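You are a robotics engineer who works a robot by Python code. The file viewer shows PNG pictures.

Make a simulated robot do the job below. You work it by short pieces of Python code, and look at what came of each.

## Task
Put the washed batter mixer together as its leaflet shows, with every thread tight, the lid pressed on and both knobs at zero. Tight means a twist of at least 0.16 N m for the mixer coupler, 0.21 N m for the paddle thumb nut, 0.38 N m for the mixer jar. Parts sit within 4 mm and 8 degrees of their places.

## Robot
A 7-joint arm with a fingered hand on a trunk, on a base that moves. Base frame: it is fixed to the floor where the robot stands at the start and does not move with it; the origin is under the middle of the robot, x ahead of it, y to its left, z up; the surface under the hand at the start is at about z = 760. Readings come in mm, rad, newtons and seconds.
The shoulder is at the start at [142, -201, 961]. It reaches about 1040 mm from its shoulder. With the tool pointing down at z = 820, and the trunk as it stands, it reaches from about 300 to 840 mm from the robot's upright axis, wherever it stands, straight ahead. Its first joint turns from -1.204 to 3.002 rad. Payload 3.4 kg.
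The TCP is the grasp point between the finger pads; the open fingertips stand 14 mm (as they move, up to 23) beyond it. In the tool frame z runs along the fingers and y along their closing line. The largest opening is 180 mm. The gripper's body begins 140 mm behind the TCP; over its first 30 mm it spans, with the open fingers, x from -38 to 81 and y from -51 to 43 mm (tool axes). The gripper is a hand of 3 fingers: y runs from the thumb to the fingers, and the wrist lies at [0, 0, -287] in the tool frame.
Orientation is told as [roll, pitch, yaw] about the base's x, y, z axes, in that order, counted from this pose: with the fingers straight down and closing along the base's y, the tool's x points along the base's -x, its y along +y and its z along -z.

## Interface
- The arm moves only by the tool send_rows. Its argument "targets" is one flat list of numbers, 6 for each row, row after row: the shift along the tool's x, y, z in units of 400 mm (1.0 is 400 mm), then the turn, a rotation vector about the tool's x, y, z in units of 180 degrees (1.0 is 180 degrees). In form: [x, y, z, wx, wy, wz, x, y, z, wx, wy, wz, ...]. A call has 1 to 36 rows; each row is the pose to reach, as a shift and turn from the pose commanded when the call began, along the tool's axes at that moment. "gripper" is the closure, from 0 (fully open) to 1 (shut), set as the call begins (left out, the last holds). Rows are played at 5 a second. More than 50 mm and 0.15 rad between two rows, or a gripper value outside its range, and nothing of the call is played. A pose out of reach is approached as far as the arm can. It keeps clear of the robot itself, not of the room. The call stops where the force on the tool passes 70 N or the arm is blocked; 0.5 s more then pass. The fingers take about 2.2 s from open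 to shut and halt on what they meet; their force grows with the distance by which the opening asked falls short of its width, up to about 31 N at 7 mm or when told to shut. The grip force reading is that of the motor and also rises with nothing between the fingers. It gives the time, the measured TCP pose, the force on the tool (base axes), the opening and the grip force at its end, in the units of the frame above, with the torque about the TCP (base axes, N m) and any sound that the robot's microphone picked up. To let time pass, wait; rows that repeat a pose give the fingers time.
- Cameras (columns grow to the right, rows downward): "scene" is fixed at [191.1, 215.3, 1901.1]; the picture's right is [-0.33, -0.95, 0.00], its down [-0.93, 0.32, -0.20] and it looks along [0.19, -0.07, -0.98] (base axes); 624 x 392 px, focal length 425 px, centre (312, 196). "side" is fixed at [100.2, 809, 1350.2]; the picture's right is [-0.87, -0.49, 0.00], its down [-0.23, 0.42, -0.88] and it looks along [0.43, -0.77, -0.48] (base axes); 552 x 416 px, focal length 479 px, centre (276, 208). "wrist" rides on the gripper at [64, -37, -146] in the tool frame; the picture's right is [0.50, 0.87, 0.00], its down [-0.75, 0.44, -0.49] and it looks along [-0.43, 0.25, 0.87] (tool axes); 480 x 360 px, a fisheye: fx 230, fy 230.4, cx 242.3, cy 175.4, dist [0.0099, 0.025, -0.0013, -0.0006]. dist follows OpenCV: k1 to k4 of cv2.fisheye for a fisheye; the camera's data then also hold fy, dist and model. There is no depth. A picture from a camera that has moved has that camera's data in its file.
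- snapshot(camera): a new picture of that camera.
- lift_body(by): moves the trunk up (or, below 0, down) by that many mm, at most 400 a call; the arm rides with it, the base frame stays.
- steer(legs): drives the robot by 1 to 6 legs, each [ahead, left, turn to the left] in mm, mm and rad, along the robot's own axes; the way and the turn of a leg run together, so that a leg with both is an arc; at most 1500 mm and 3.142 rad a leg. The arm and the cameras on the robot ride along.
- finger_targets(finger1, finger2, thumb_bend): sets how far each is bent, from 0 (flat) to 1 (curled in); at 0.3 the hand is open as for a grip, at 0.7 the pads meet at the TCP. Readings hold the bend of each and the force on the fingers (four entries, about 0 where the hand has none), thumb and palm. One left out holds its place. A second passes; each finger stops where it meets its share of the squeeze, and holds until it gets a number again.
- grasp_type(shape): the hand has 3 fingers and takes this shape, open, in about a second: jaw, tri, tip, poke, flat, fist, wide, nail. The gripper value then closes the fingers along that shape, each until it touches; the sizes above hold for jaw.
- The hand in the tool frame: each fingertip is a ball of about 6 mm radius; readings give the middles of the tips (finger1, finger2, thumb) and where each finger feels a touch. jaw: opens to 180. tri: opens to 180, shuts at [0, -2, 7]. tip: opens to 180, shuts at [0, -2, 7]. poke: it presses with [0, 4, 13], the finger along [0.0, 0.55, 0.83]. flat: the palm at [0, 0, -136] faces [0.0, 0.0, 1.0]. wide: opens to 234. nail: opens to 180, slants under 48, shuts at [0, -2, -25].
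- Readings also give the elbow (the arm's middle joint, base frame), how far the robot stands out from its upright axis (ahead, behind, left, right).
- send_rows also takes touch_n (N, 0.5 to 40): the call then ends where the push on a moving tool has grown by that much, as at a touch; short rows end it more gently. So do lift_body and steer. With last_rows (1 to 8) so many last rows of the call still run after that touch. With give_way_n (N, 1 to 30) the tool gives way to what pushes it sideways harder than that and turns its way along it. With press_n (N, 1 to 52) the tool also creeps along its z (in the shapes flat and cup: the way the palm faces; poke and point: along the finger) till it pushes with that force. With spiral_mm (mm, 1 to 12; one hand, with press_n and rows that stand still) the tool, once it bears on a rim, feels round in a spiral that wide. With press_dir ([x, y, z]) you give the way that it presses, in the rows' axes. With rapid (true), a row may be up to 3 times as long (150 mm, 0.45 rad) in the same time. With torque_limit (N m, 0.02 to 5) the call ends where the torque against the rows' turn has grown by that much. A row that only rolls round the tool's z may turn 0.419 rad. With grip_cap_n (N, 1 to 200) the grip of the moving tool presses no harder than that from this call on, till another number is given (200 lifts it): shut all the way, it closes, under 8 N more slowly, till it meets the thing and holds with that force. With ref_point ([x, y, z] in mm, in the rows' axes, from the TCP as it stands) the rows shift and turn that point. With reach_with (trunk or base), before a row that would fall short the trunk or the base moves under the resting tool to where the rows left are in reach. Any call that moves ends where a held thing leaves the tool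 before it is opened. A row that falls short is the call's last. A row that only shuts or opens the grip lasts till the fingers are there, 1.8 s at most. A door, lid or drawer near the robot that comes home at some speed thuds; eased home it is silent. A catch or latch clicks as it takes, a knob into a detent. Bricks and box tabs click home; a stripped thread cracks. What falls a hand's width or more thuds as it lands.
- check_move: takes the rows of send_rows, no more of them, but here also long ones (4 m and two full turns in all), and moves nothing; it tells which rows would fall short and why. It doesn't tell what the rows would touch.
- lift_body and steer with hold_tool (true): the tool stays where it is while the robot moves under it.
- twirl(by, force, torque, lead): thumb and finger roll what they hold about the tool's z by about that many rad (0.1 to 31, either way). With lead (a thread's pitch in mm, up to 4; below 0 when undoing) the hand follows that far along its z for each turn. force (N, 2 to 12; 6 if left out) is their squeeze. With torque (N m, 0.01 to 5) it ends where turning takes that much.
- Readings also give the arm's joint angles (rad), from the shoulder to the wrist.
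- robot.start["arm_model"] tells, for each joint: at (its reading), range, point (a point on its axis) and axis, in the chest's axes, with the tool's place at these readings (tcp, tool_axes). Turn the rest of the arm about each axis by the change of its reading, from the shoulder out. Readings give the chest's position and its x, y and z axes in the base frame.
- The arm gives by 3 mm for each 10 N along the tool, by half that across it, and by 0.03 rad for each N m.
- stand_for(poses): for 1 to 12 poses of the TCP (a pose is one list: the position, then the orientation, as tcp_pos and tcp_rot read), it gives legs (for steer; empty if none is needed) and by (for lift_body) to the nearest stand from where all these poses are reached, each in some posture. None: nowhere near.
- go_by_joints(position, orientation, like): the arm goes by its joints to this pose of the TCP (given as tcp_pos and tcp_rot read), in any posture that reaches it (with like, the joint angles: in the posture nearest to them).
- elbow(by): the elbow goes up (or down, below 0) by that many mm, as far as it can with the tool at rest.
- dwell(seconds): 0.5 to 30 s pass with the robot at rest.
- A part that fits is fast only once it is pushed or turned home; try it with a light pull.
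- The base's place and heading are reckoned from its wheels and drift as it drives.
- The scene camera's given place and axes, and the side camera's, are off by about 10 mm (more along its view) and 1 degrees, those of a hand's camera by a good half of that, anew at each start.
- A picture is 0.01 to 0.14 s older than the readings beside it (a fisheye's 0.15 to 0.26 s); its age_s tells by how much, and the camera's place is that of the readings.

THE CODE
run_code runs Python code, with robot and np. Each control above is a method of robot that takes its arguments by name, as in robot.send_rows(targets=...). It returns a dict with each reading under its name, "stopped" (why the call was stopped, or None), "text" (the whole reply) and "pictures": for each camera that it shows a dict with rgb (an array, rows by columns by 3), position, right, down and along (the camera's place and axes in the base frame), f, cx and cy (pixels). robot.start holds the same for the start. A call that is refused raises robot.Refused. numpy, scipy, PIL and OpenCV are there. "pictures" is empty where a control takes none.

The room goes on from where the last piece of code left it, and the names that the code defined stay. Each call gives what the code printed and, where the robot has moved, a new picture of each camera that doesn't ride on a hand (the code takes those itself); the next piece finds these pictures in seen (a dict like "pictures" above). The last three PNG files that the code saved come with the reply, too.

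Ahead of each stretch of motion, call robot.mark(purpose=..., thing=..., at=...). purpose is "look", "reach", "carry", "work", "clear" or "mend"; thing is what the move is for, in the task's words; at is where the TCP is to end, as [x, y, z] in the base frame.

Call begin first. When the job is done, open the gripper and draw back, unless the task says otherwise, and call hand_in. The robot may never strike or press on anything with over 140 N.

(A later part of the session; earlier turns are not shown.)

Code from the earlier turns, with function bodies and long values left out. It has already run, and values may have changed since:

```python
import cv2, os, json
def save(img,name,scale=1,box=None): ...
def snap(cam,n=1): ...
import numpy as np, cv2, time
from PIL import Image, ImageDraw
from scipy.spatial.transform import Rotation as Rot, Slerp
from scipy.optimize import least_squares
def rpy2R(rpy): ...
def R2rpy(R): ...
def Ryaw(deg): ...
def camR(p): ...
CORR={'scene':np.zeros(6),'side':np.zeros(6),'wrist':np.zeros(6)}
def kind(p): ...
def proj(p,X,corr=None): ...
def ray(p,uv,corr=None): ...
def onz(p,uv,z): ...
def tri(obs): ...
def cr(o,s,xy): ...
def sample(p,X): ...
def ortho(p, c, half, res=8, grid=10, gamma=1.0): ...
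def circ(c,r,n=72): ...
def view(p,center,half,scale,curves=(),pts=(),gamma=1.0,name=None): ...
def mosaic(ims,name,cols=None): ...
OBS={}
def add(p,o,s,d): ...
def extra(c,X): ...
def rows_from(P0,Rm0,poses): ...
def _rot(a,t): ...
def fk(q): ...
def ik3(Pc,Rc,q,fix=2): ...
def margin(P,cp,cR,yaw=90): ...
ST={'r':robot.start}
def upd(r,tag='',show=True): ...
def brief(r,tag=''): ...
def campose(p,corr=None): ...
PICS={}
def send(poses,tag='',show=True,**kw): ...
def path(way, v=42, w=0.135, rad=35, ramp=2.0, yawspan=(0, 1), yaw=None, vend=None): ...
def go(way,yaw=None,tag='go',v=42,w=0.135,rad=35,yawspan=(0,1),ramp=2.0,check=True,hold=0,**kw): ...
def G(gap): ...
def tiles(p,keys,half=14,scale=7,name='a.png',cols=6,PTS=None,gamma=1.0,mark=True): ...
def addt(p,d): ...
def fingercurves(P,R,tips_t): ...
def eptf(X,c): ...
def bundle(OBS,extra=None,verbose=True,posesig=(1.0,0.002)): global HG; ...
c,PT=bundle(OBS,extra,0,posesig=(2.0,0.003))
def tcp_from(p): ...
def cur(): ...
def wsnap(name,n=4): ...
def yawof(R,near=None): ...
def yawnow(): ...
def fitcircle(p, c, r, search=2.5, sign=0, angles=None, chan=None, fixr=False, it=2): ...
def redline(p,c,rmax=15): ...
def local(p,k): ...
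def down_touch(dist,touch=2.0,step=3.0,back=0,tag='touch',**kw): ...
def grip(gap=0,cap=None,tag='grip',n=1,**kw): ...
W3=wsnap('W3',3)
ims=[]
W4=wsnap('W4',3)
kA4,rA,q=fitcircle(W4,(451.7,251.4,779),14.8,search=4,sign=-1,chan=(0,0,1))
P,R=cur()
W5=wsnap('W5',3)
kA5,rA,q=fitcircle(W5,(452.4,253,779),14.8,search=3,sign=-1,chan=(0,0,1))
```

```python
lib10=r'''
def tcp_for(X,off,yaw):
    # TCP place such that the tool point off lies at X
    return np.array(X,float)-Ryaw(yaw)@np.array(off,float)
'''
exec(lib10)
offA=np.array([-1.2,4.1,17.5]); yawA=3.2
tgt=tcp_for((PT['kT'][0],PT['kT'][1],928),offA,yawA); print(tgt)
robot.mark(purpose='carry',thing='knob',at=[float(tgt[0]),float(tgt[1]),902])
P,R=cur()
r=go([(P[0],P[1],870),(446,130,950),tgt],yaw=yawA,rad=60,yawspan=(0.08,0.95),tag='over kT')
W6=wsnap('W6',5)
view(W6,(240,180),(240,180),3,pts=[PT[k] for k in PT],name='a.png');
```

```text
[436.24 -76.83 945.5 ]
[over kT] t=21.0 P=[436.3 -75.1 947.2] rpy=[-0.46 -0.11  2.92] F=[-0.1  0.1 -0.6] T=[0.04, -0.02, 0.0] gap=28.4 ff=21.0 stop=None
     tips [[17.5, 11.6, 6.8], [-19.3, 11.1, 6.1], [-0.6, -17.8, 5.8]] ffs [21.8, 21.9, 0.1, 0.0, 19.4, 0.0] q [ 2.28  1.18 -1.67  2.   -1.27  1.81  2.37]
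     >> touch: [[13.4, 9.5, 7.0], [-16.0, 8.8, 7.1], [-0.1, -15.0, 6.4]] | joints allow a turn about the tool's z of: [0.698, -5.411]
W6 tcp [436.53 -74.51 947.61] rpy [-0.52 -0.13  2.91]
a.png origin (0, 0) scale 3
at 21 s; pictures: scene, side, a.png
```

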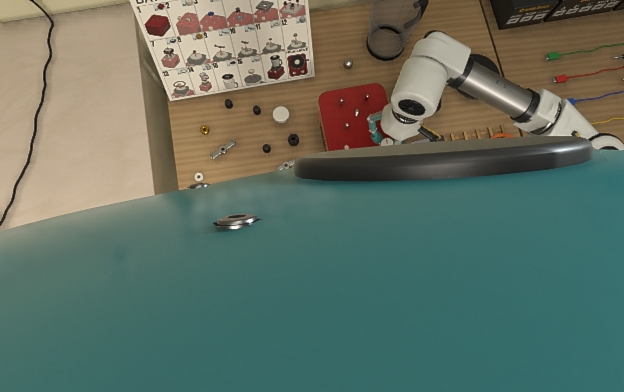

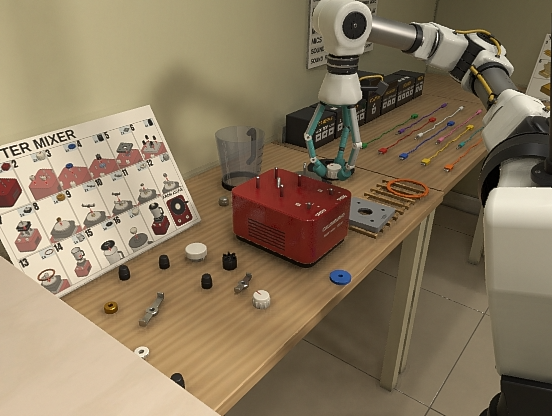

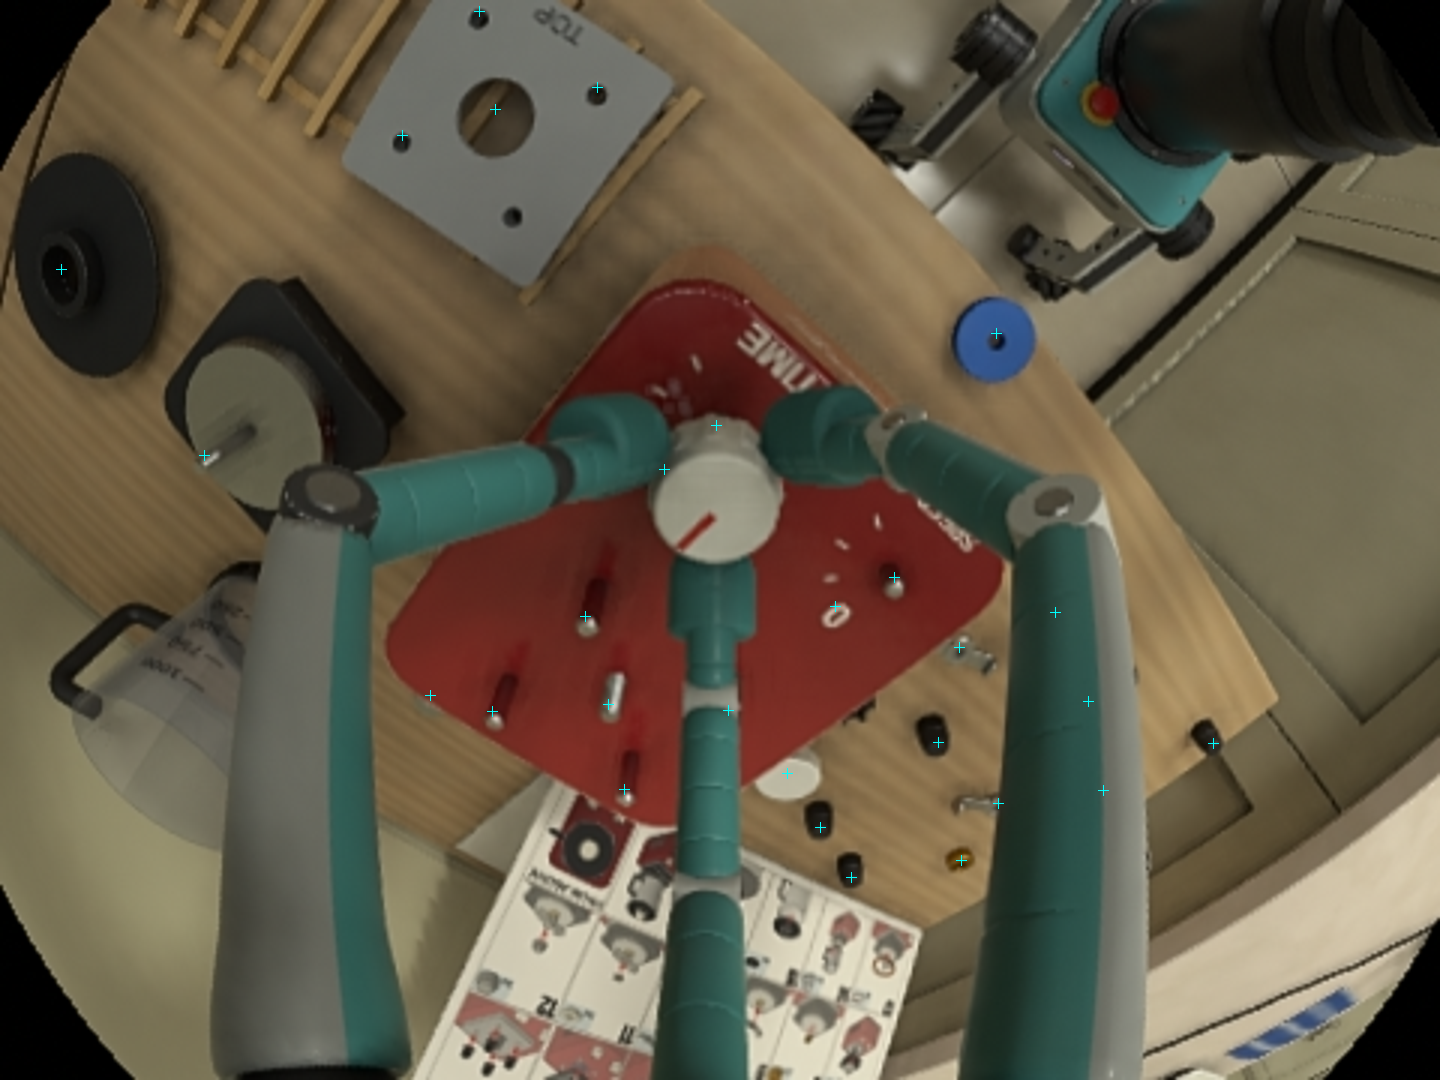

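```python
W6['D']=np.zeros(6)
tiles(W6,['kS','zS','sNR','sFR','sFL','motor','blue','hFR','hNR','hNL','hC','jshaft','lid','p3','p2','p1','p4','brass'],half=14,scale=8,mark=False,name='a.png');
tiles(W3,['padS','padL','brass','p4'],half=16,scale=7,mark=False,name='b.png');
a,_=view(W6,(237,155),(40,40),10,name='c.png')
```

```text
c.png origin (197, 115) scale 10
at 21 s; pictures: a.png, b.png, c.png
```

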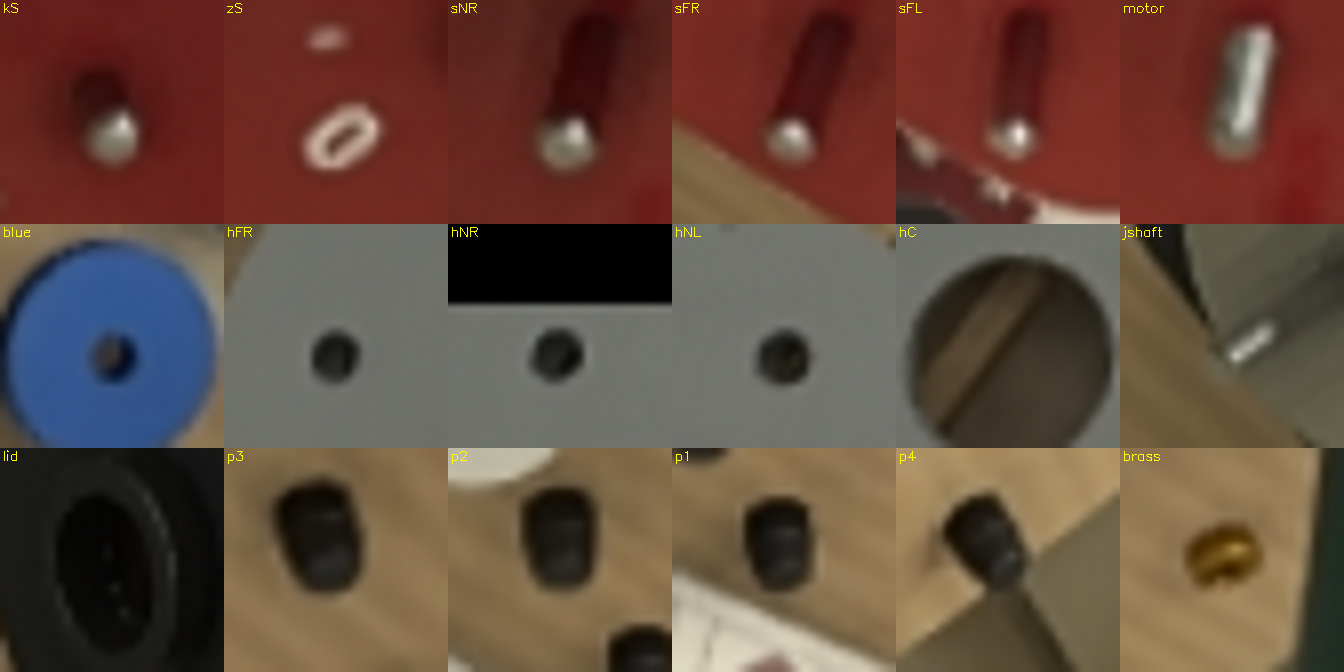

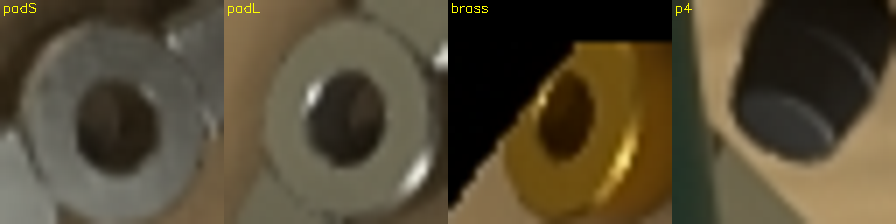

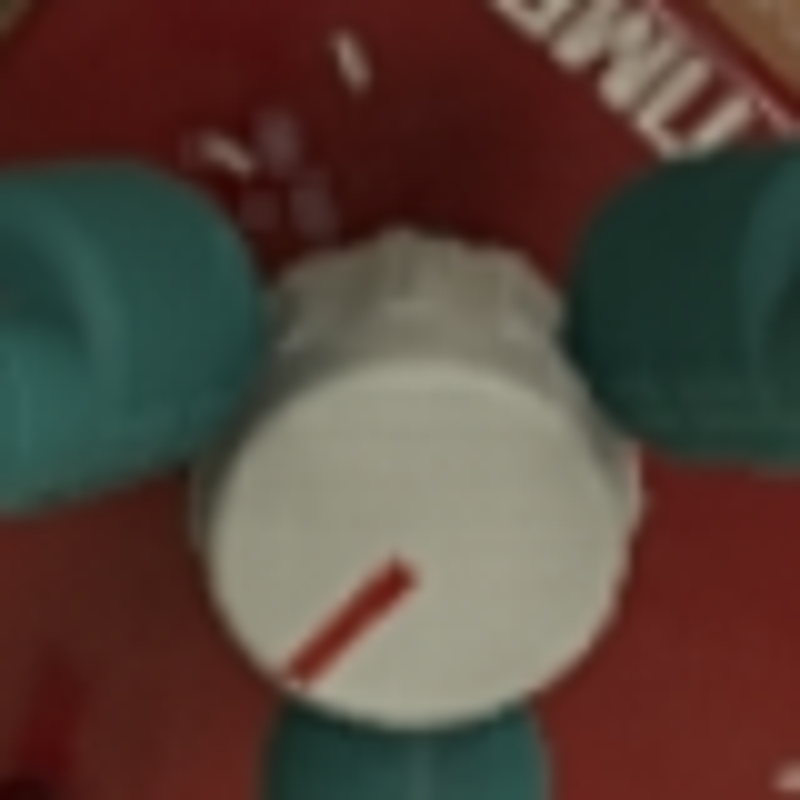

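```python
addt(W6,dict(kS=(112,138),zS=(343,137),sNR=(567,143),sFR=(791,140),sFL=(1014,139),motor=(1234,139),blue=(114,357),hFR=(335,356),hNR=(557,355),hNL=(783,357),hC=(1011,359),lid=(104,573),p3=(329,569),p2=(561,571),p1=(779,574),p4=(1003,567),brass=(1226,574)))
addt(W3,dict(padS=(117,126),padL=(346,118),brass=(566,115),p4=(783,126)))
c,PT=bundle(OBS,extra,1,posesig=(2.0,0.002)); CORR.update(c)
def localfit(p,keys,z=None):
    # rigid shift (xyz) of known points to fit this picture alone
    uv=np.array([[u for q,u in OBS[k] if q is p][0] for k in keys]); X=np.array([local(p,k) for k in keys])
    s=least_squares(lambda d:np.r_[((proj(p,X+d)-uv)/0.3).ravel(),d/[3,3,1.0]],np.zeros(3)); return s.x,s.fun[:-3]*0.3
d,e=localfit(W6,['kS','zS','sNR','sFR','sFL','motor']); print(d,e)
kT6=local(W6,'kT')+d; print('kT',kT6,'zT',local(W6,'zT')+d,'kS',local(W6,'kS')+d)
P,R=W6['tcp'],W6['Rt']
k6,r6,q=fitcircle(W6,P+R@[-1.2,4.1,-1.5],14.8,search=2.5,sign=-1,chan=(0,0,1)); print(k6,r6,q,redline(W6,k6),'in tool',(k6-P)@R)
for Wx,z in ((W4,779),(W5,779)):
    k,rr,q=fitcircle(Wx,(452.4 if Wx is W4 else 448,252.5,z),14.8,search=3,sign=-1,chan=(0,0,1)); print(k,rr,(k-Wx['tcp'])@Wx['Rt'])
mosaic([ortho(W6,k6,25,res=12),ortho(W6,(kT6[0],kT6[1],local(W6,'zT')[2]),50,res=6)],'a.png')
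```

```text
cost 71.67889659380774
scene [-0.92 -1.38  5.53] [0.1  0.68 0.6 ]
side [-1.86 -2.27  4.63] [ 0.23  0.75 -0.55]
wrist [ 5.02 -0.65 -1.26] [ 0.07 -0.05  0.03]
wrist sd [0.36 1.99 3.39] [0.11 0.12 0.13] ep [-0.64 -4.55] -0.14891930031539302
scene n 21 rms 0.30 worst p4 0.73 
side n 28 rms 0.28 worst jshaft 0.69 
W1 n 17 rms 0.33 worst padL 0.69 [ 0.36 -3.5  -2.35  0.1   0.13  0.05]
W2 n 8 rms 0.24 worst p3 0.41 [-1.04  2.04  0.88 -0.04  0.   -0.  ]
W0 n 25 rms 0.31 worst jshaft 0.88 [ 0.56 -0.06  0.29 -0.08 -0.07 -0.04]
W6 n 17 rms 0.24 worst brass 0.67 [ 1.96  0.72  0.88 -0.04 -0.08 -0.01]
W3 n 4 rms 0.20 worst p4 0.34 [-1.17  0.02 -0.01  0.04  0.09 -0.07]
knobA [501.5  271.8  778.55]; knobB [462.27 186.32 778.83]; blue [360.33  41.85 767.  ]; sFL [590.45 -20.26 909.49]; sFR [580.1 -85.  909.2]; sNL [525.38  -9.92 909.37]; sNR [515.02 -74.57 909.37]; motor [552.46 -47.55 905.26]; kS [451.12  11.18 895.87]; kT [437.57 -71.26 896.4 ]; zS [477.68   7.01 884.7 ]; zT [464.3  -75.46 884.85]; cap [659.49 123.73 783.35]; brass [693.38 338.37 770.44]; washer [569.48 394.18 764.43]; padL [621.44 307.8  767.72]; padS [519.55 158.83 768.34]; p1 [743.35 250.75 783.51]; p2 [698.29 182.19 783.5 ]; p3 [581.79 193.6  783.62]; p4 [472.45 419.99 784.48]; hFR [ 429.   -249.59  784.43]; hNR [ 363.77 -243.68  784.56]; hNL [ 369.67 -178.73  784.21]; hC [ 398.87 -213.83  784.64]; nut [ 747.43 -111.6   773.1 ]; jshaft [ 586.05 -260.34  854.53]; lid [ 583.5  -438.28  792.23]
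[ 0.05  0.09 -0.07] [ 0.22 -0.09 -0.15  0.16  0.01  0.11  0.02 -0.04 -0.12 -0.11  0.   -0.06]
kT [439.66 -70.49 897.21] zT [466.41 -74.7  885.7 ] kS [453.22  11.95 896.64]
[437.37 -71.27 949.08] 14.787724885717147 (61, 72, 0.19) (np.float64(-6.872538349457648), np.float64(-10.002329955831467)) in tool [-1.    3.18 -1.49]
[452.46 252.95 779.  ] 14.74495105179181 [-0.47 -0.14  3.17]
[447.55 251.58 779.  ] 14.632186696535612 [-1.13  4.12 -1.47]
at 21 s; pictures: a.png
```

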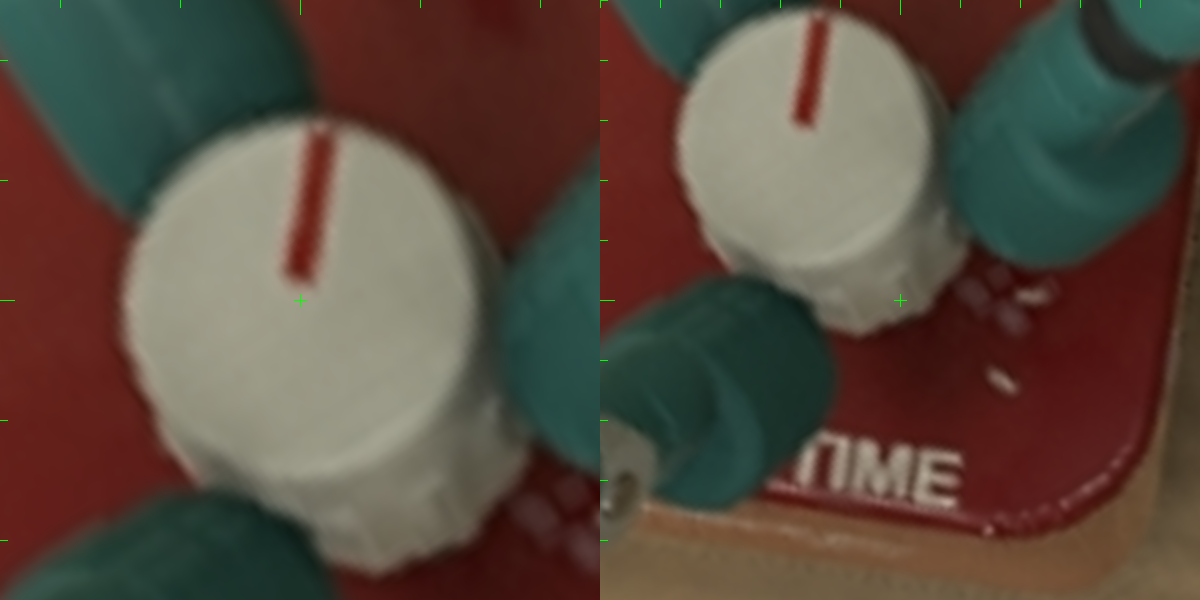

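```python
lib11=r'''
def track(pref,pnew,Xs,half=7,search=6,res=4,verbose=False):
    # Xs: points in pref's frame. gives their pixels in pnew, with a match score
    out=[]
    for X in Xs:
        A=ortho(pref,X,half,res=res,grid=0).astype(np.float32); B=ortho(pnew,X,half+search,res=res,grid=0).astype(np.float32)
        if A.std()<2: out.append((None,0)); continue
        m=cv2.matchTemplate(B,A,cv2.TM_CCOEFF_NORMED); i,j=np.unravel_index(m.argmax(),m.shape)
        if not(0<i<m.shape[0]-1 and 0<j<m.shape[1]-1): out.append((None,0)); continue
        di=0.5*(m[i-1,j]-m[i+1,j])/(m[i-1,j]-2*m[i,j]+m[i+1,j]); dj=0.5*(m[i,j-1]-m[i,j+1])/(m[i,j-1]-2*m[i,j]+m[i,j+1])
        d=np.array([-((i+di)/res-search),-((j+dj)/res-search),0])
        out.append((proj(pnew,np.array(X)+d),float(m.max())))
        if verbose: print('  ',X,d,round(float(m.max()),2))
    return out
def shiftfit(pref,pnew,Xs,thr=0.8,zsig=1.5,**kw):
    Xs=np.array(Xs,float); t=track(pref,pnew,Xs,**kw); ok=[i for i,(u,s) in enumerate(t) if s>thr]
    uv=np.array([t[i][0] for i in ok]); X=Xs[ok]
    s=least_squares(lambda d:np.r_[((proj(pnew,X+d)-uv)/0.3).ravel(),d/[10,10,zsig]],np.zeros(3),loss='soft_l1')
    print('shift',s.x,'used',ok,'err',np.linalg.norm(s.fun[:-3].reshape(-1,2),axis=1)*0.3); return s.x
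'''
exec(lib11)
offA=np.array([-1.0,3.2,17.5])
r=go([tcp_for((kT6[0],kT6[1],903),offA,3.5)],yaw=3.5,v=12,tag='near kT')
W7=wsnap('W7',4)
zb=local(W6,'zT')[2]
F6=[local(W6,k)+d for k in ('kS','zS','sNR','sFR','sFL','motor')]+[onz(W6,(830/3,579/3),zb),onz(W6,(841/3,544/3),zb),onz(W6,(878/3,521/3),zb),onz(W6,(760/3,345/3),zb),onz(W6,(697/3,362/3),zb)]
d7=shiftfit(W6,W7,F6,verbose=True)
P,R=W7['tcp'],W7['Rt']
k7,r7,q=fitcircle(W7,P+R@[-1.0,3.2,-1.5],14.8,search=2.5,sign=-1,chan=(0,0,1)); print(k7,r7,q,redline(W7,k7),'in tool',(k7-P)@R)
print('need',kT6+d7-(k7+R@[0,0,19]))
view(W7,(240,180),(160,130),4,pts=[x+d7 for x in F6],name='a.png');
```

```text
[near kT] t=22.4 P=[438.6 -75.1 921.9] rpy=[ 0.17 -0.23  3.44] F=[-0.1  0.3  0.1] T=[-0.01, 0.02, 0.0] gap=28.3 ff=21.9 stop=None
     tips [[17.5, 11.6, 6.8], [-17.8, 11.1, 6.8], [-0.6, -17.8, 5.8]] ffs [22.1, 22.0, 0.0, 0.0, 18.7, 0.0] q [ 2.23  1.2  -1.68  2.02 -1.31  1.76  2.35]
     >> touch: [[13.8, 10.7, 6.7], [-16.4, 9.6, 7.1], [-0.7, -14.5, 5.9]] | joints allow a turn about the tool's z of: [0.698, -5.236]
W7 tcp [439.21 -73.18 920.22] rpy [ 0.04 -0.26  3.45]
   [453.22  11.95 896.64] [-1.39 -1.37  0.  ] 0.99
   [479.8    7.77 885.51] [-1.58 -0.99  0.  ] 0.99
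   [517.09 -73.81 910.29] [-2.32 -0.09  0.  ] 0.97
   [582.17 -84.24 910.22] [-3.41  0.56  0.  ] 0.97
   [592.53 -19.5  910.48] [-3.59 -0.74  0.  ] 0.96
   [554.54 -46.8  906.21] [-2.68 -0.09  0.  ] 0.99
   [467.6   -4.62 885.77] [-1.32 -0.86  0.  ] 0.97
   [453.61 -10.33 885.77] [-1.25 -0.86  0.  ] 0.97
   [439.    -4.97 885.77] [-0.9  -1.06  0.  ] 0.98
   [410.37 -74.24 885.77] [-0.47  0.15  0.  ] 0.95
   [425.62 -87.63 885.77] [-0.59  0.61  0.  ] 0.96
shift [ 0.08  0.76 -2.74] used [0, 1, 2, 3, 4, 5, 6, 7, 8, 9, 10] err [0.22 0.07 0.23 0.25 0.07 0.24 0.03 0.16 0.22 0.07 0.27]
[439.88 -69.92 921.72] 14.739698281981926 (56, 72, 0.13) (np.float64(-6.826519782989244), np.float64(-8.401895573823316)) in tool [-0.86  3.22 -1.5 ]
need [-0.22  0.17 -8.25]
a.png origin (80, 50) scale 4
at 22 s; pictures: scene, side, a.png
```

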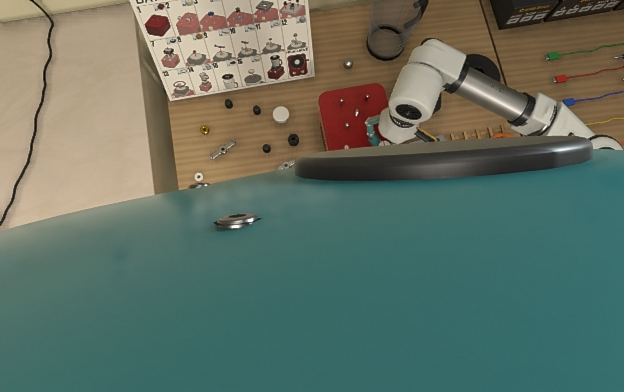

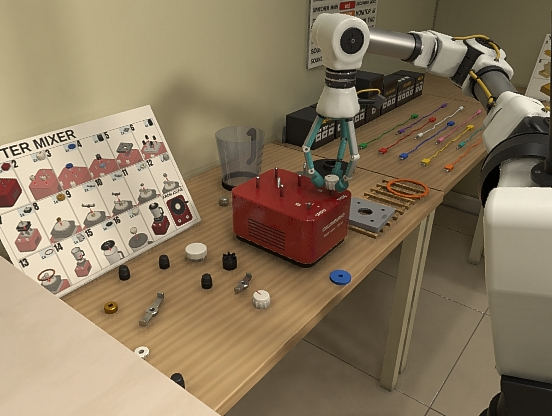

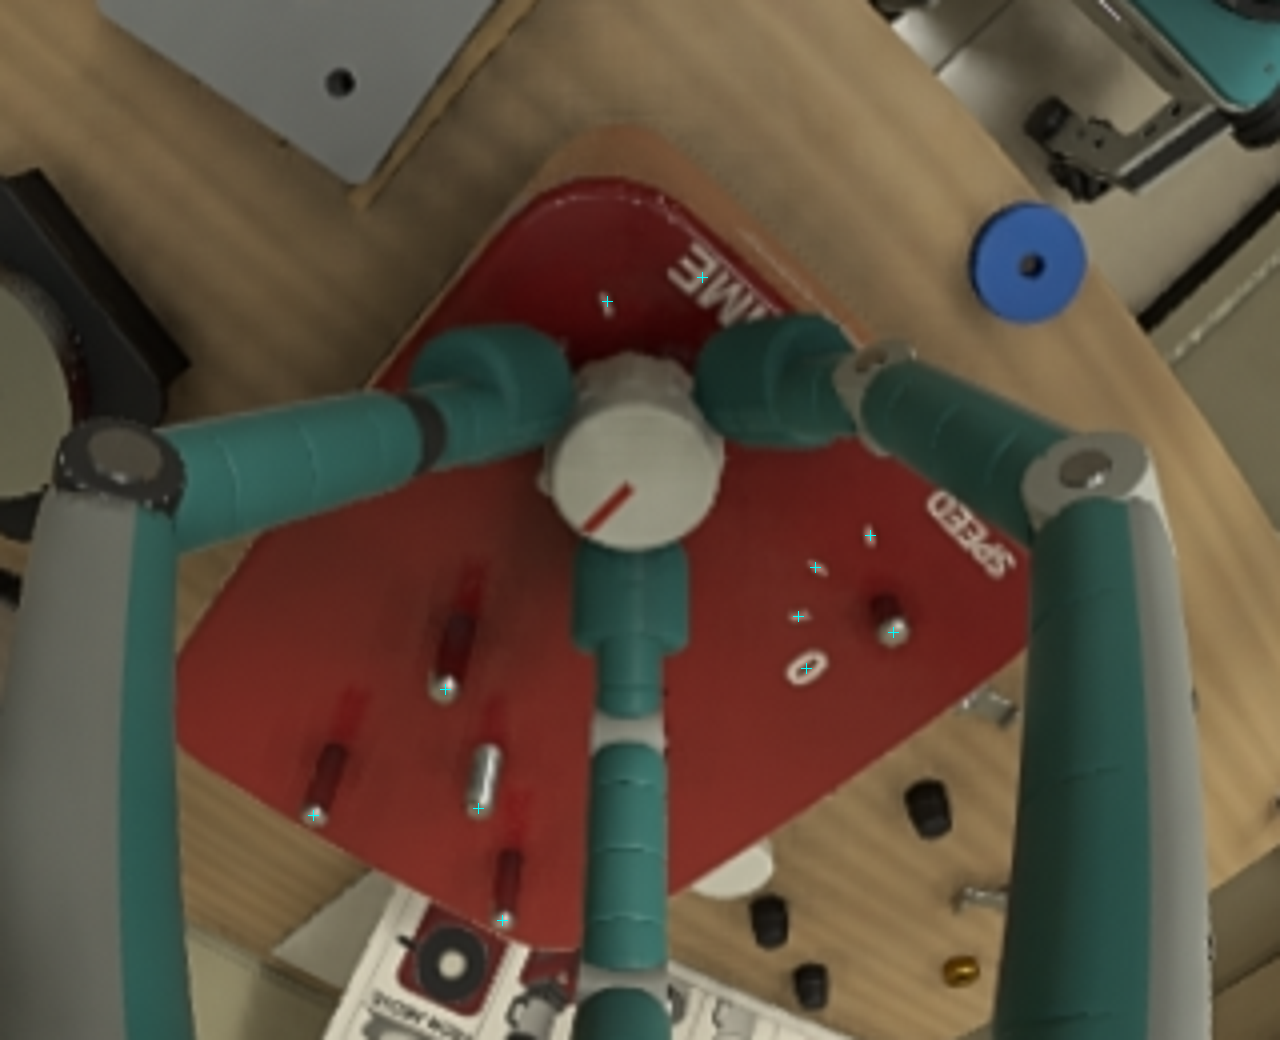

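```python
robot.mark(purpose='work',thing='knob',at=[439,-73,902])
r=upd(robot.send_rows(targets=[0.]*6*3,press_n=18,spiral_mm=3),'press')
W8=wsnap('W8',4)
d8=shiftfit(W6,W8,F6,zsig=5)
P,R=W8['tcp'],W8['Rt']
k8,r8,q=fitcircle(W8,P+R@[-1.0,3.2,-1.5],14.8,search=2.5,sign=-1,chan=(0,0,1)); print(k8,r8,q,redline(W8,k8),'in tool',(k8-P)@R, 'knob top over base',k8[2]-zb-d8[2], 'xy off',k8-kT6-d8)
D8=snap('side',3)
a,_=view(W8,(237,160),(80,70),5); b,_=view(D8,kT6,(35,35),10); mosaic([a,b],'a.png')
```

```text
[press] t=25.5 P=[439.1 -72.6 902.6] rpy=[ 0.92 -0.23  3.32] F=[ 0.3 -0.3  4.3] T=[0.02, 0.01, 0.0] gap=29.0 ff=30.9 stop=stopped in row 3: it sank and bears again, or is held from two sides; the commanded pose is now the measured one
     tips [[16.9, 10.2, 5.9], [-17.8, 11.1, 6.8], [-0.6, -17.8, 5.8]] ffs [33.0, 32.9, 0.0, 0.0, 28.9, 0.0] q [ 2.19  1.22 -1.68  2.04 -1.33  1.72  2.34]
     >> mean force: [0.12, 0.17, 3.47] | touch: [[14.0, 10.0, 6.5], [-15.6, 9.4, 5.9], [-0.3, -15.4, 5.7]] | joints allow a turn about the tool's z of: [0.698, -5.236] | the tool went since the first touch: [-0.1, 0.3, -0.5] | heard: snap | stopped in row 3: it sank and bears again, or is held from two sides; the commanded pose is now the measured one
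W8 tcp [439.08 -74.3  900.26] rpy [ 0.95 -0.38  3.31]
shift [-0.67 -1.25 -1.62] used [0, 1, 2, 3, 5, 6, 7, 8, 9, 10] err [0.18 0.06 0.24 0.06 0.03 0.29 0.04 0.2  0.08 0.21]
[440.22 -70.95 901.82] 15.000134883672404 (62, 72, 0.09) (np.float64(-6.485680941370931), np.float64(-8.37778266567382)) in tool [-1.34  3.3  -1.5 ] knob top over base 17.676277034803896 xy off [1.23 0.79 6.23]
at 25 s; pictures: scene, side, a.png
```

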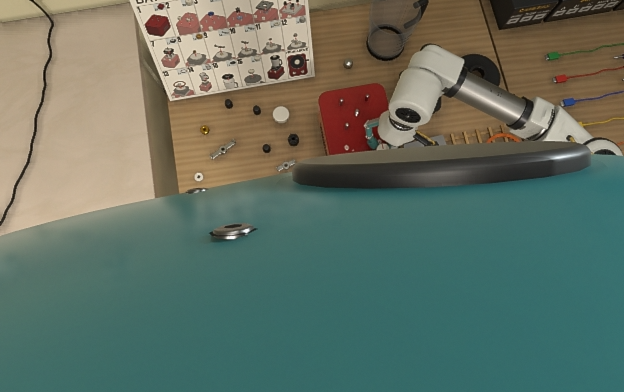

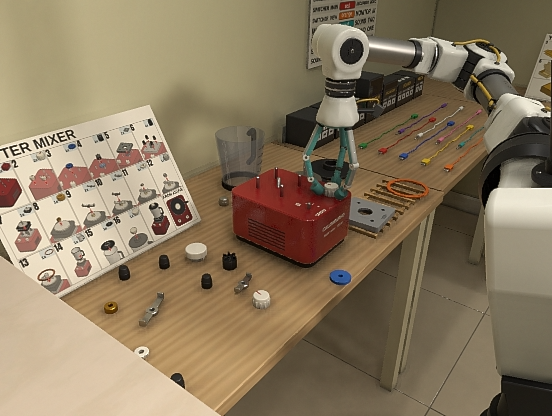

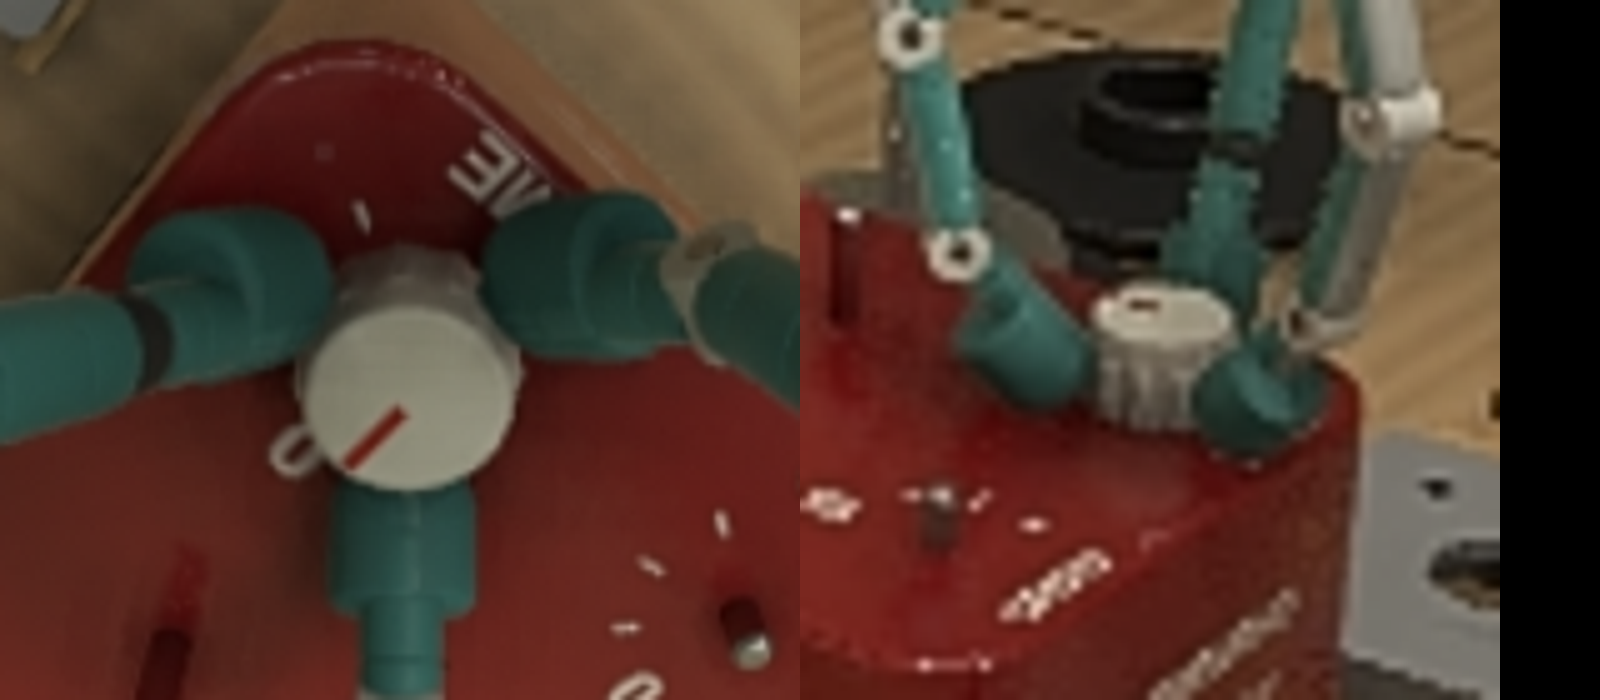

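```python
lib12=r'''
def fuse(p):
    Pc,R=tcp_from(p); Pm=np.array(ST['r']['tcp_pos'],float)
    P=0.7*Pm+0.3*Pc if np.linalg.norm(Pc-Pm)<6 else Pc
    if np.linalg.norm(Pc-Pm)>=6: print('!! the robot moved after the call',Pc-Pm)
    p['position']=np.array(p['position'])+P-Pc; p['tcp']=P; p['Rt']=R; p['ep']=1
    ST['cur']=(P,R); ST['curfor']=ST['r']; ST['lastpic']=p
def cur():
    if ST.get('curfor') is not ST['r']: fuse(dict(robot.snapshot(camera='wrist')['pictures']['wrist']))
    return ST['cur'][0].copy(),ST['cur'][1].copy()
def wsnap(name,n=4):
    p=snap('wrist',n); fuse(p); p['D']=np.zeros(6)
    p['tips']=np.array(ST['r']['fingertips']); p['name']=name; PICS[name]=p
    print(name,'tcp',p['tcp'],'rpy',np.degrees(R2rpy(p['Rt']))); return p
def path(way,v=42,w=0.135,rad=35,ramp=2.0,yawspan=(0,1),yaw=None,slow1=(30,12),slow0=(0,12),Rend=None):
    P,R=cur(); y0=yawnow(); y1=y0 if yaw is None else yaw
    W=[P]+[np.array(p,float) for p in way]; pts=[W[0]]
    for i in range(1,len(W)-1):
        a=W[i-1]-W[i]; b=W[i+1]-W[i]; la=np.linalg.norm(a); lb=np.linalg.norm(b)
        ri=rad[i-1] if hasattr(rad,'__len__') else rad
        ra=min(ri,la*(0.5 if i>1 else 0.8)); rb=min(ri,lb*(0.5 if i<len(W)-2 else 0.8))
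        A=W[i]+a/la*ra; B=W[i]+b/lb*rb
        pts+=list(np.linspace(pts[-1],A,40)[1:])
        for t in np.linspace(0,1,30)[1:]: pts.append((1-t)**2*A+2*t*(1-t)*W[i]+t*t*B)
    pts+=list(np.linspace(pts[-1],W[-1],60)[1:]); pts=np.array(pts)
    ds=np.linalg.norm(np.diff(pts,axis=0),axis=1)+1e-6; s=np.r_[0,np.cumsum(ds)]; u=s/s[-1]
    f=np.clip((u-yawspan[0])/(yawspan[1]-yawspan[0]),0,1); ys=y0+(y1-y0)*f
    sm=(s[1:]+s[:-1])/2; vv=np.full(len(ds),float(v))
    if slow1[0]: vv=np.minimum(vv,np.sqrt(slow1[1]**2+2*12*np.maximum(0,s[-1]-sm-slow1[0])))
    if slow0[0]: vv=np.minimum(vv,np.sqrt(slow0[1]**2+2*12*np.maximum(0,sm-slow0[0])))
    c=np.r_[0,np.cumsum(np.maximum(ds/vv,np.abs(np.radians(np.diff(ys)))/w))]; S=c[-1]
    n=int(np.ceil(S+ramp)) if S>ramp else max(2,int(np.ceil(2*np.sqrt(S*ramp))))
    ra=min(ramp,n/2); t=np.arange(1,n+1,dtype=float); vm=1/(n-ra)
    g=np.where(t<ra,vm*t*t/(2*ra),np.where(t>n-ra,1-vm*(n-t)**2/(2*ra),vm*(t-ra/2)))
    tilt=Rot.from_matrix(R@Ryaw(y0).T).as_rotvec(); t1=np.zeros(3) if Rend is None else Rot.from_matrix(Rend@Ryaw(y1).T).as_rotvec(); out=[]
    for gi in g:
        ci=gi*S; Pi=np.array([np.interp(ci,c,pts[:,k]) for k in range(3)]); yi=np.interp(ci,c,ys)
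        out.append((Pi,Rot.from_rotvec(tilt*(1-gi)+t1*gi).as_matrix()@Ryaw(yi)))
    return out,y1
def go(way,yaw=None,tag='go',v=42,w=0.135,rad=35,yawspan=(0,1),ramp=2.0,check=True,hold=0,pre=0,slow1=(30,12),slow0=(0,12),Rend=None,**kw):
    ps,y1=path(way,v=v,w=w,rad=rad,yaw=yaw,yawspan=yawspan,ramp=ramp,slow1=slow1,slow0=slow0,Rend=Rend); ps=[cur()]*pre+ps+[ps[-1]]*hold
    assert len(ps)<=36,len(ps)
    if check:
        P,R=cur(); c=robot.check_move(targets=rows_from(P,R,ps))
        if not c['text'].startswith('every row'): raise RuntimeError(c['text'])
    ST['yaw']=y1
    return send(ps,tag,**kw)
def nudge(d,dyaw=0,n=2,tag='nudge',**kw):
    P,R=cur(); Z=lambda a:Rot.from_euler('z',np.radians(a)).as_matrix()
    ST['yaw']=yawnow()+dyaw
    return send([(P+np.array(d,float)*(i+1)/n,Z(dyaw*(i+1)/n)@R) for i in range(n)]+[(P+np.array(d,float),Z(dyaw)@R)]*kw.pop('hold',0),tag,**kw)
def release(gap,up=25,tag='release',pre=2,**kw):
    P,R=cur(); return go([P+[0,0,up]],tag=tag,pre=pre,gripper=G(gap),slow1=(0,12),v=20,check=False,**kw)
'''
exec(lib12)
ST['curfor']=None
kB=np.array([462.0,186.8,779.])
robot.mark(purpose='reach',thing='knob',at=[462,187,778])
P,R=cur()
r=go([(P[0],P[1],950),(455,120,945),(kB[0],kB[1],860),(kB[0],kB[1],779)],yaw=4,pre=2,rad=(30,50,40),slow0=(12,12),gripper=G(56),tag='to knobB')
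W9=wsnap('W9',3)
k9,r9,q=fitcircle(W9,kB,14.8,search=4,sign=-1,chan=(0,0,1)); print(k9,r9,q,redline(W9,k9),'in tool',(k9-W9['tcp'])@W9['Rt'])
view(W9,(237,170),(120,90),4,curves=[circ(k9,r9)],pts=[W9['tcp']],name='a.png');
```

```text
[to knobB] t=31.1 P=[460.9 185.8 777.4] rpy=[0.11 0.23 3.9 ] F=[ 0.6 -0.3 -0.5] T=[-0.01, 0.04, -0.03] gap=56.1 ff=0.0 stop=None
     tips [[30.1, 18.0, 7.0], [-29.7, 16.5, 6.6], [0.0, -33.9, 6.8]] ffs [0.0, 0.0, 0.0, 0.0, 0.0, 0.1] q [ 2.    0.5  -1.79  1.9  -1.45  1.4   2.87]
     >> joints allow a turn about the tool's z of: [0.175, -5.76]
W9 tcp [461.27 186.05 777.33] rpy [0.13 0.21 3.97]
[461.24 187.88 779.  ] 14.767912683906136 (62, 72, 0.1) (np.float64(-16.346047639822128), np.float64(-19.574253663359787)) in tool [-0.09  1.84 -1.67]
a.png origin (117, 80) scale 4
at 31 s; pictures: scene, side, a.png
```

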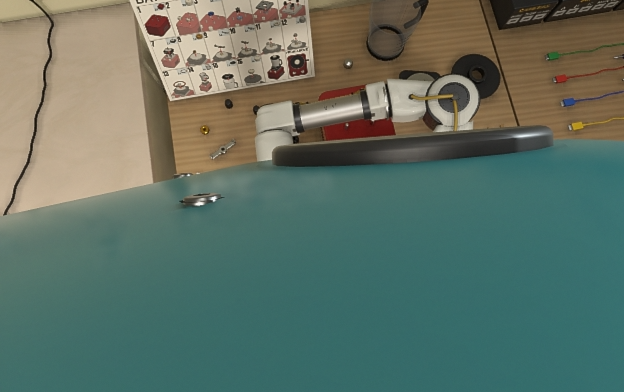

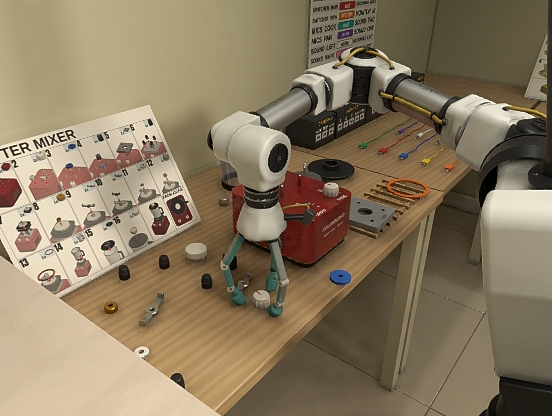

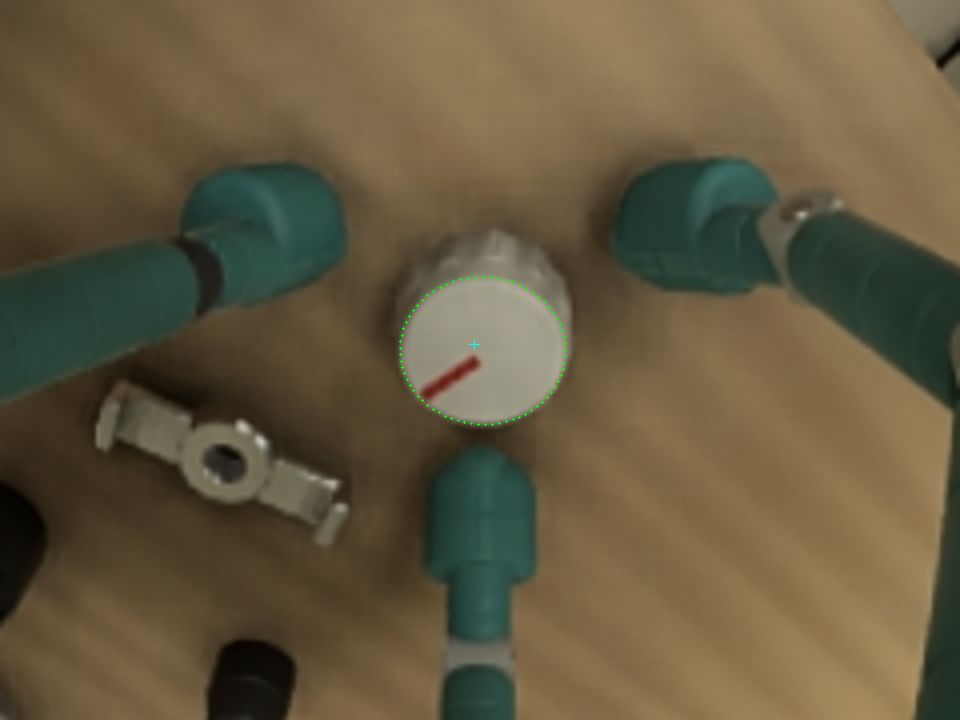

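```python
r=grip(0,n=1)
W10=wsnap('W10',3); P,R=W10['tcp'],W10['Rt']
k10,r10,q=fitcircle(W10,(k9[0],k9[1],779),14.8,search=3.5,sign=-1,chan=(0,0,1)); ang=redline(W10,k10); offB=(k10-P)@R; print(k10,r10,q,ang,'in tool',offB)
assert 26<r['finger_gap']<33
yawB=yawnow()+(-9.1-np.mean(ang)); offB[2]+=19
tgt=tcp_for((452.8,11.8,904.5),offB,yawB)
robot.mark(purpose='carry',thing='knob',at=[float(tgt[0]),float(tgt[1]),902])
r=go([(P[0],P[1],880),(457,120,948),(tgt[0],tgt[1],948),tgt],yaw=yawB,rad=(60,50,22),slow1=(15,12),tag='over kS')
W11=wsnap('W11',4)
view(W11,(240,180),(180,150),4,pts=[PT[k] for k in PT],name='a.png');
```

```text
[grip] t=32.8 P=[461.  186.  777.6] rpy=[0.   0.34 3.9 ] F=[-0.1  0.8  0.7] T=[-0.02, 0.03, -0.01] gap=30.4 ff=30.8 stop=None
     tips [[18.2, 13.2, 6.3], [-18.0, 12.2, 5.8], [-0.7, -16.1, 5.8]] ffs [29.2, 28.9, 0.1, 0.0, 31.5, 0.1] q [ 2.    0.5  -1.79  1.9  -1.45  1.4   2.87]
     >> mean force: [0.14, -0.02, 0.17] | touch: [[15.7, 12.2, 7.3], [-15.6, 10.2, 6.0], [0.3, -13.1, 4.8]] | joints allow a turn about the tool's z of: [0.175, -5.76]
W10 tcp [461.37 186.24 777.55] rpy [0.04 0.26 3.97]
[460.71 190.26 779.  ] 14.956097379183094 (56, 72, 0.16) (np.float64(-15.997083591135318), np.float64(-21.31364892956142)) in tool [ 0.39  4.05 -1.44]
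[over kS] t=35.7 P=[453.8   6.6 922.1] rpy=[-0.11 -0.29 13.69] F=[-0.5 -0.6  0.2] T=[-0.01, 0.0, 0.04] gap=30.3 ff=31.3 stop=None
     tips [[18.8, 12.0, 7.7], [-17.0, 11.8, 6.3], [-0.7, -16.1, 5.8]] ffs [30.6, 28.0, 0.0, 0.1, 31.0, 0.1] q [ 2.15  0.98 -1.62  1.99 -1.3   1.71  2.36]
     >> touch: [[15.9, 9.9, 6.7], [-14.0, 10.2, 5.5], [0.4, -14.6, 5.1]] | joints allow a turn about the tool's z of: [0.698, -5.411]
W11 tcp [454.25   7.09 922.52] rpy [-0.1  -0.24 13.64]
a.png origin (60, 30) scale 4
at 36 s; pictures: scene, side, a.png
```

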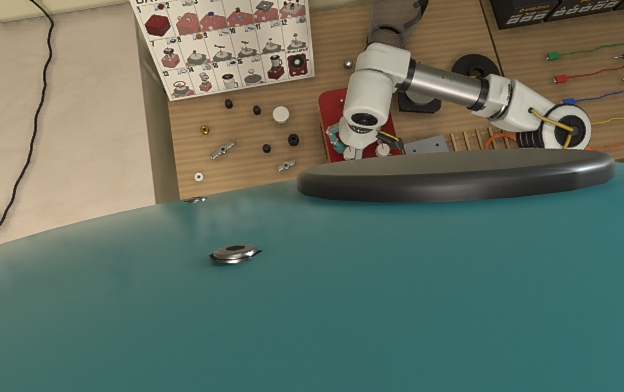

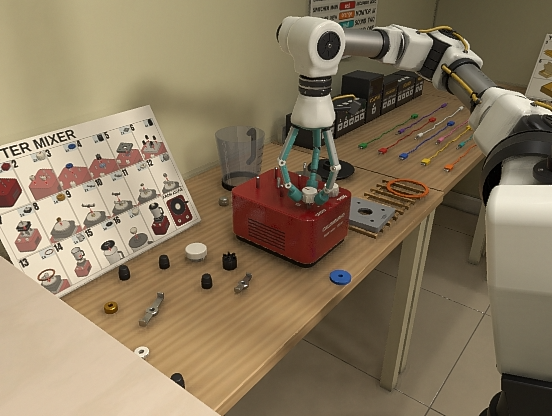

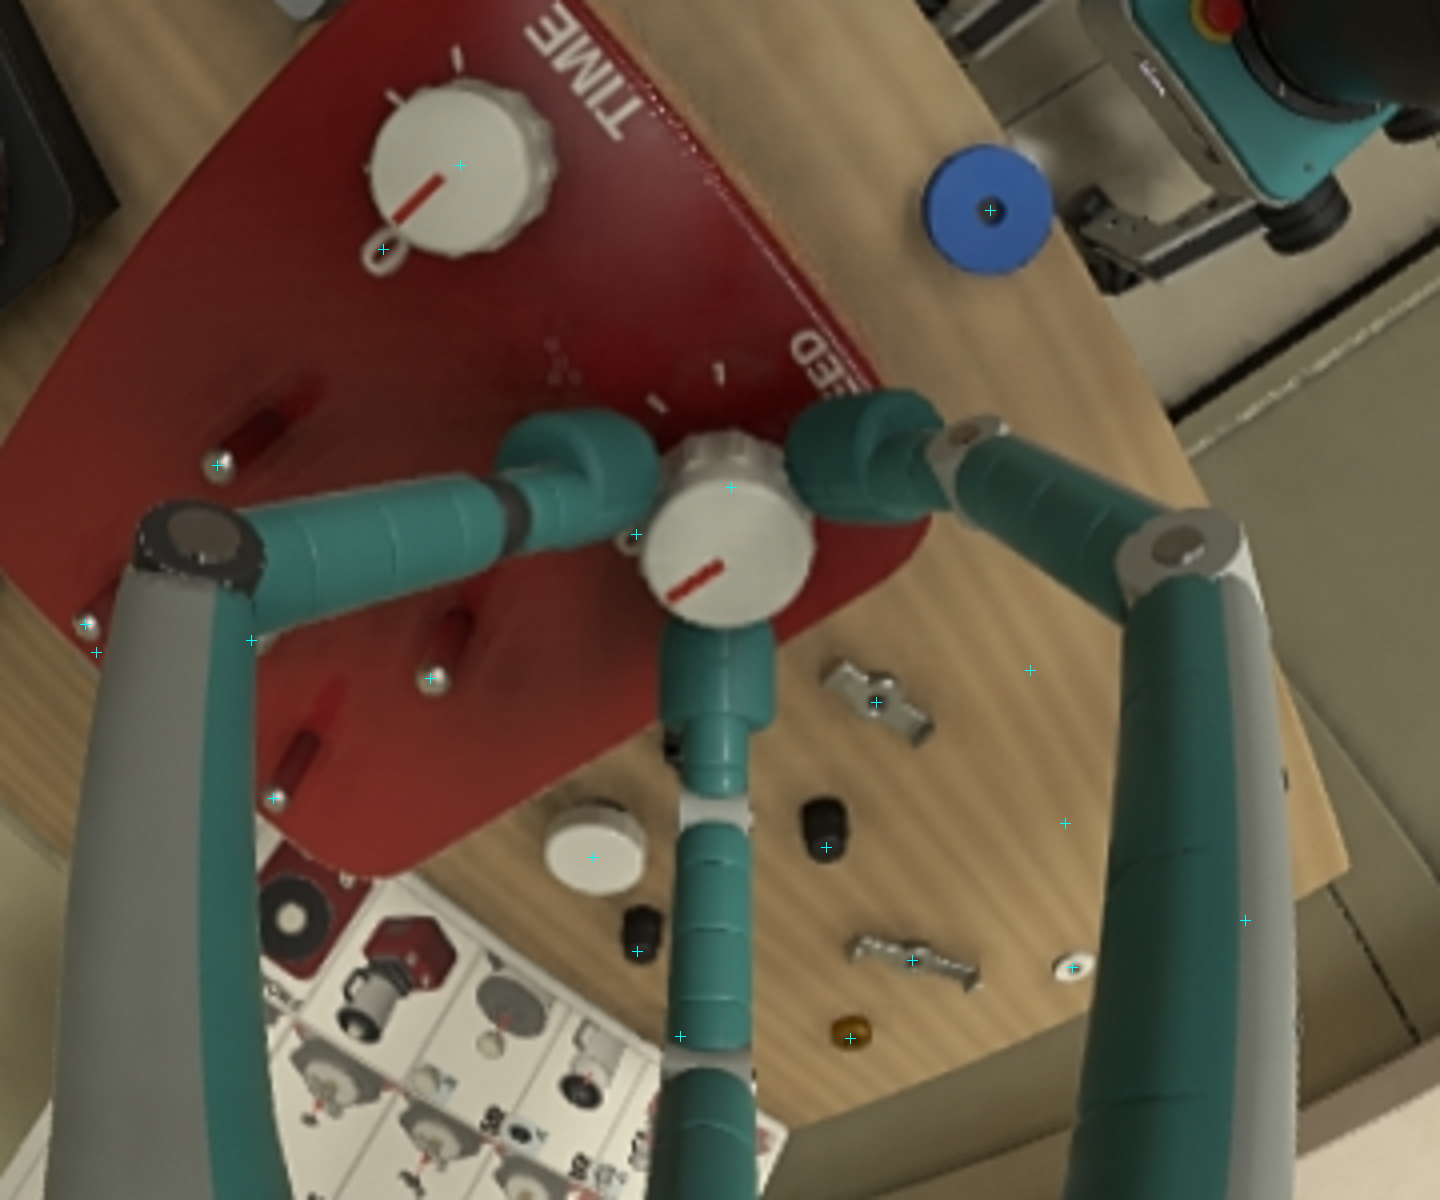

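```python
d11=shiftfit(W6,W11,F6,zsig=3,verbose=True)
tiles(W11,['zT','sNR','sNL','sFR','sFL','blue','padS','padL','washer','cap','p3','p2'],half=14,scale=8,mark=False,name='a.png')
P,R=W11['tcp'],W11['Rt']
k11,r11,q=fitcircle(W11,P+R@[0.4,4.05,-1.5],14.8,search=2.5,sign=-1,chan=(0,0,1)); print(k11,r11,q,redline(W11,k11),'in tool',(k11-P)@R)
print('need',F6[0]+d11-(k11+R@[0,0,19]))
k,rr,q=fitcircle(W11,(kT6+d11)*[1,1,0]+[0,0,zb+d11[2]+19],14.8,search=2.5,sign=-1,chan=(0,0,1)); print('knob A',k,rr,q,redline(W11,k),k-kT6-d11)
```

```text
[453.22  11.95 896.64] [-1.33  0.63  0.  ] 0.44
   [517.09 -73.81 910.29] [-2.82  0.01  0.  ] 0.93
   [582.17 -84.24 910.22] [-3.25  0.37  0.  ] 0.93
   [592.53 -19.5  910.48] [-3.6  -0.27  0.  ] 0.9
   [554.54 -46.8  906.21] [-0.9   1.89  0.  ] 0.39
   [467.6   -4.62 885.77] [ 3.19 -5.41  0.  ] 0.33
   [453.61 -10.33 885.77] [-2.59 -0.51  0.  ] 0.71
   [439.    -4.97 885.77] [-2.23 -0.54  0.  ] 0.87
   [410.37 -74.24 885.77] [-1.85 -0.04  0.  ] 0.89
   [425.62 -87.63 885.77] [-2.98 -0.97  0.  ] 0.41
shift [-1.82 -0.2  -1.35] used [2, 3, 4, 8, 9] err [0.08 0.24 0.14 0.15 0.13]
[452.4   11.45 924.01] 14.956982843088046 (54, 72, 0.2) (np.float64(-4.867942610639342), np.float64(-9.431208703915345)) in tool [ 0.77  4.67 -1.5 ]
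need [-1.08  0.3  -9.72]
knob A [438.24 -71.12 903.42] 15.011235988496095 (56, 72, 0.11) (np.float64(-9.7736538678725), np.float64(-8.188154133249546)) [ 0.41 -0.43  7.56]
at 36 s; pictures: a.png
```

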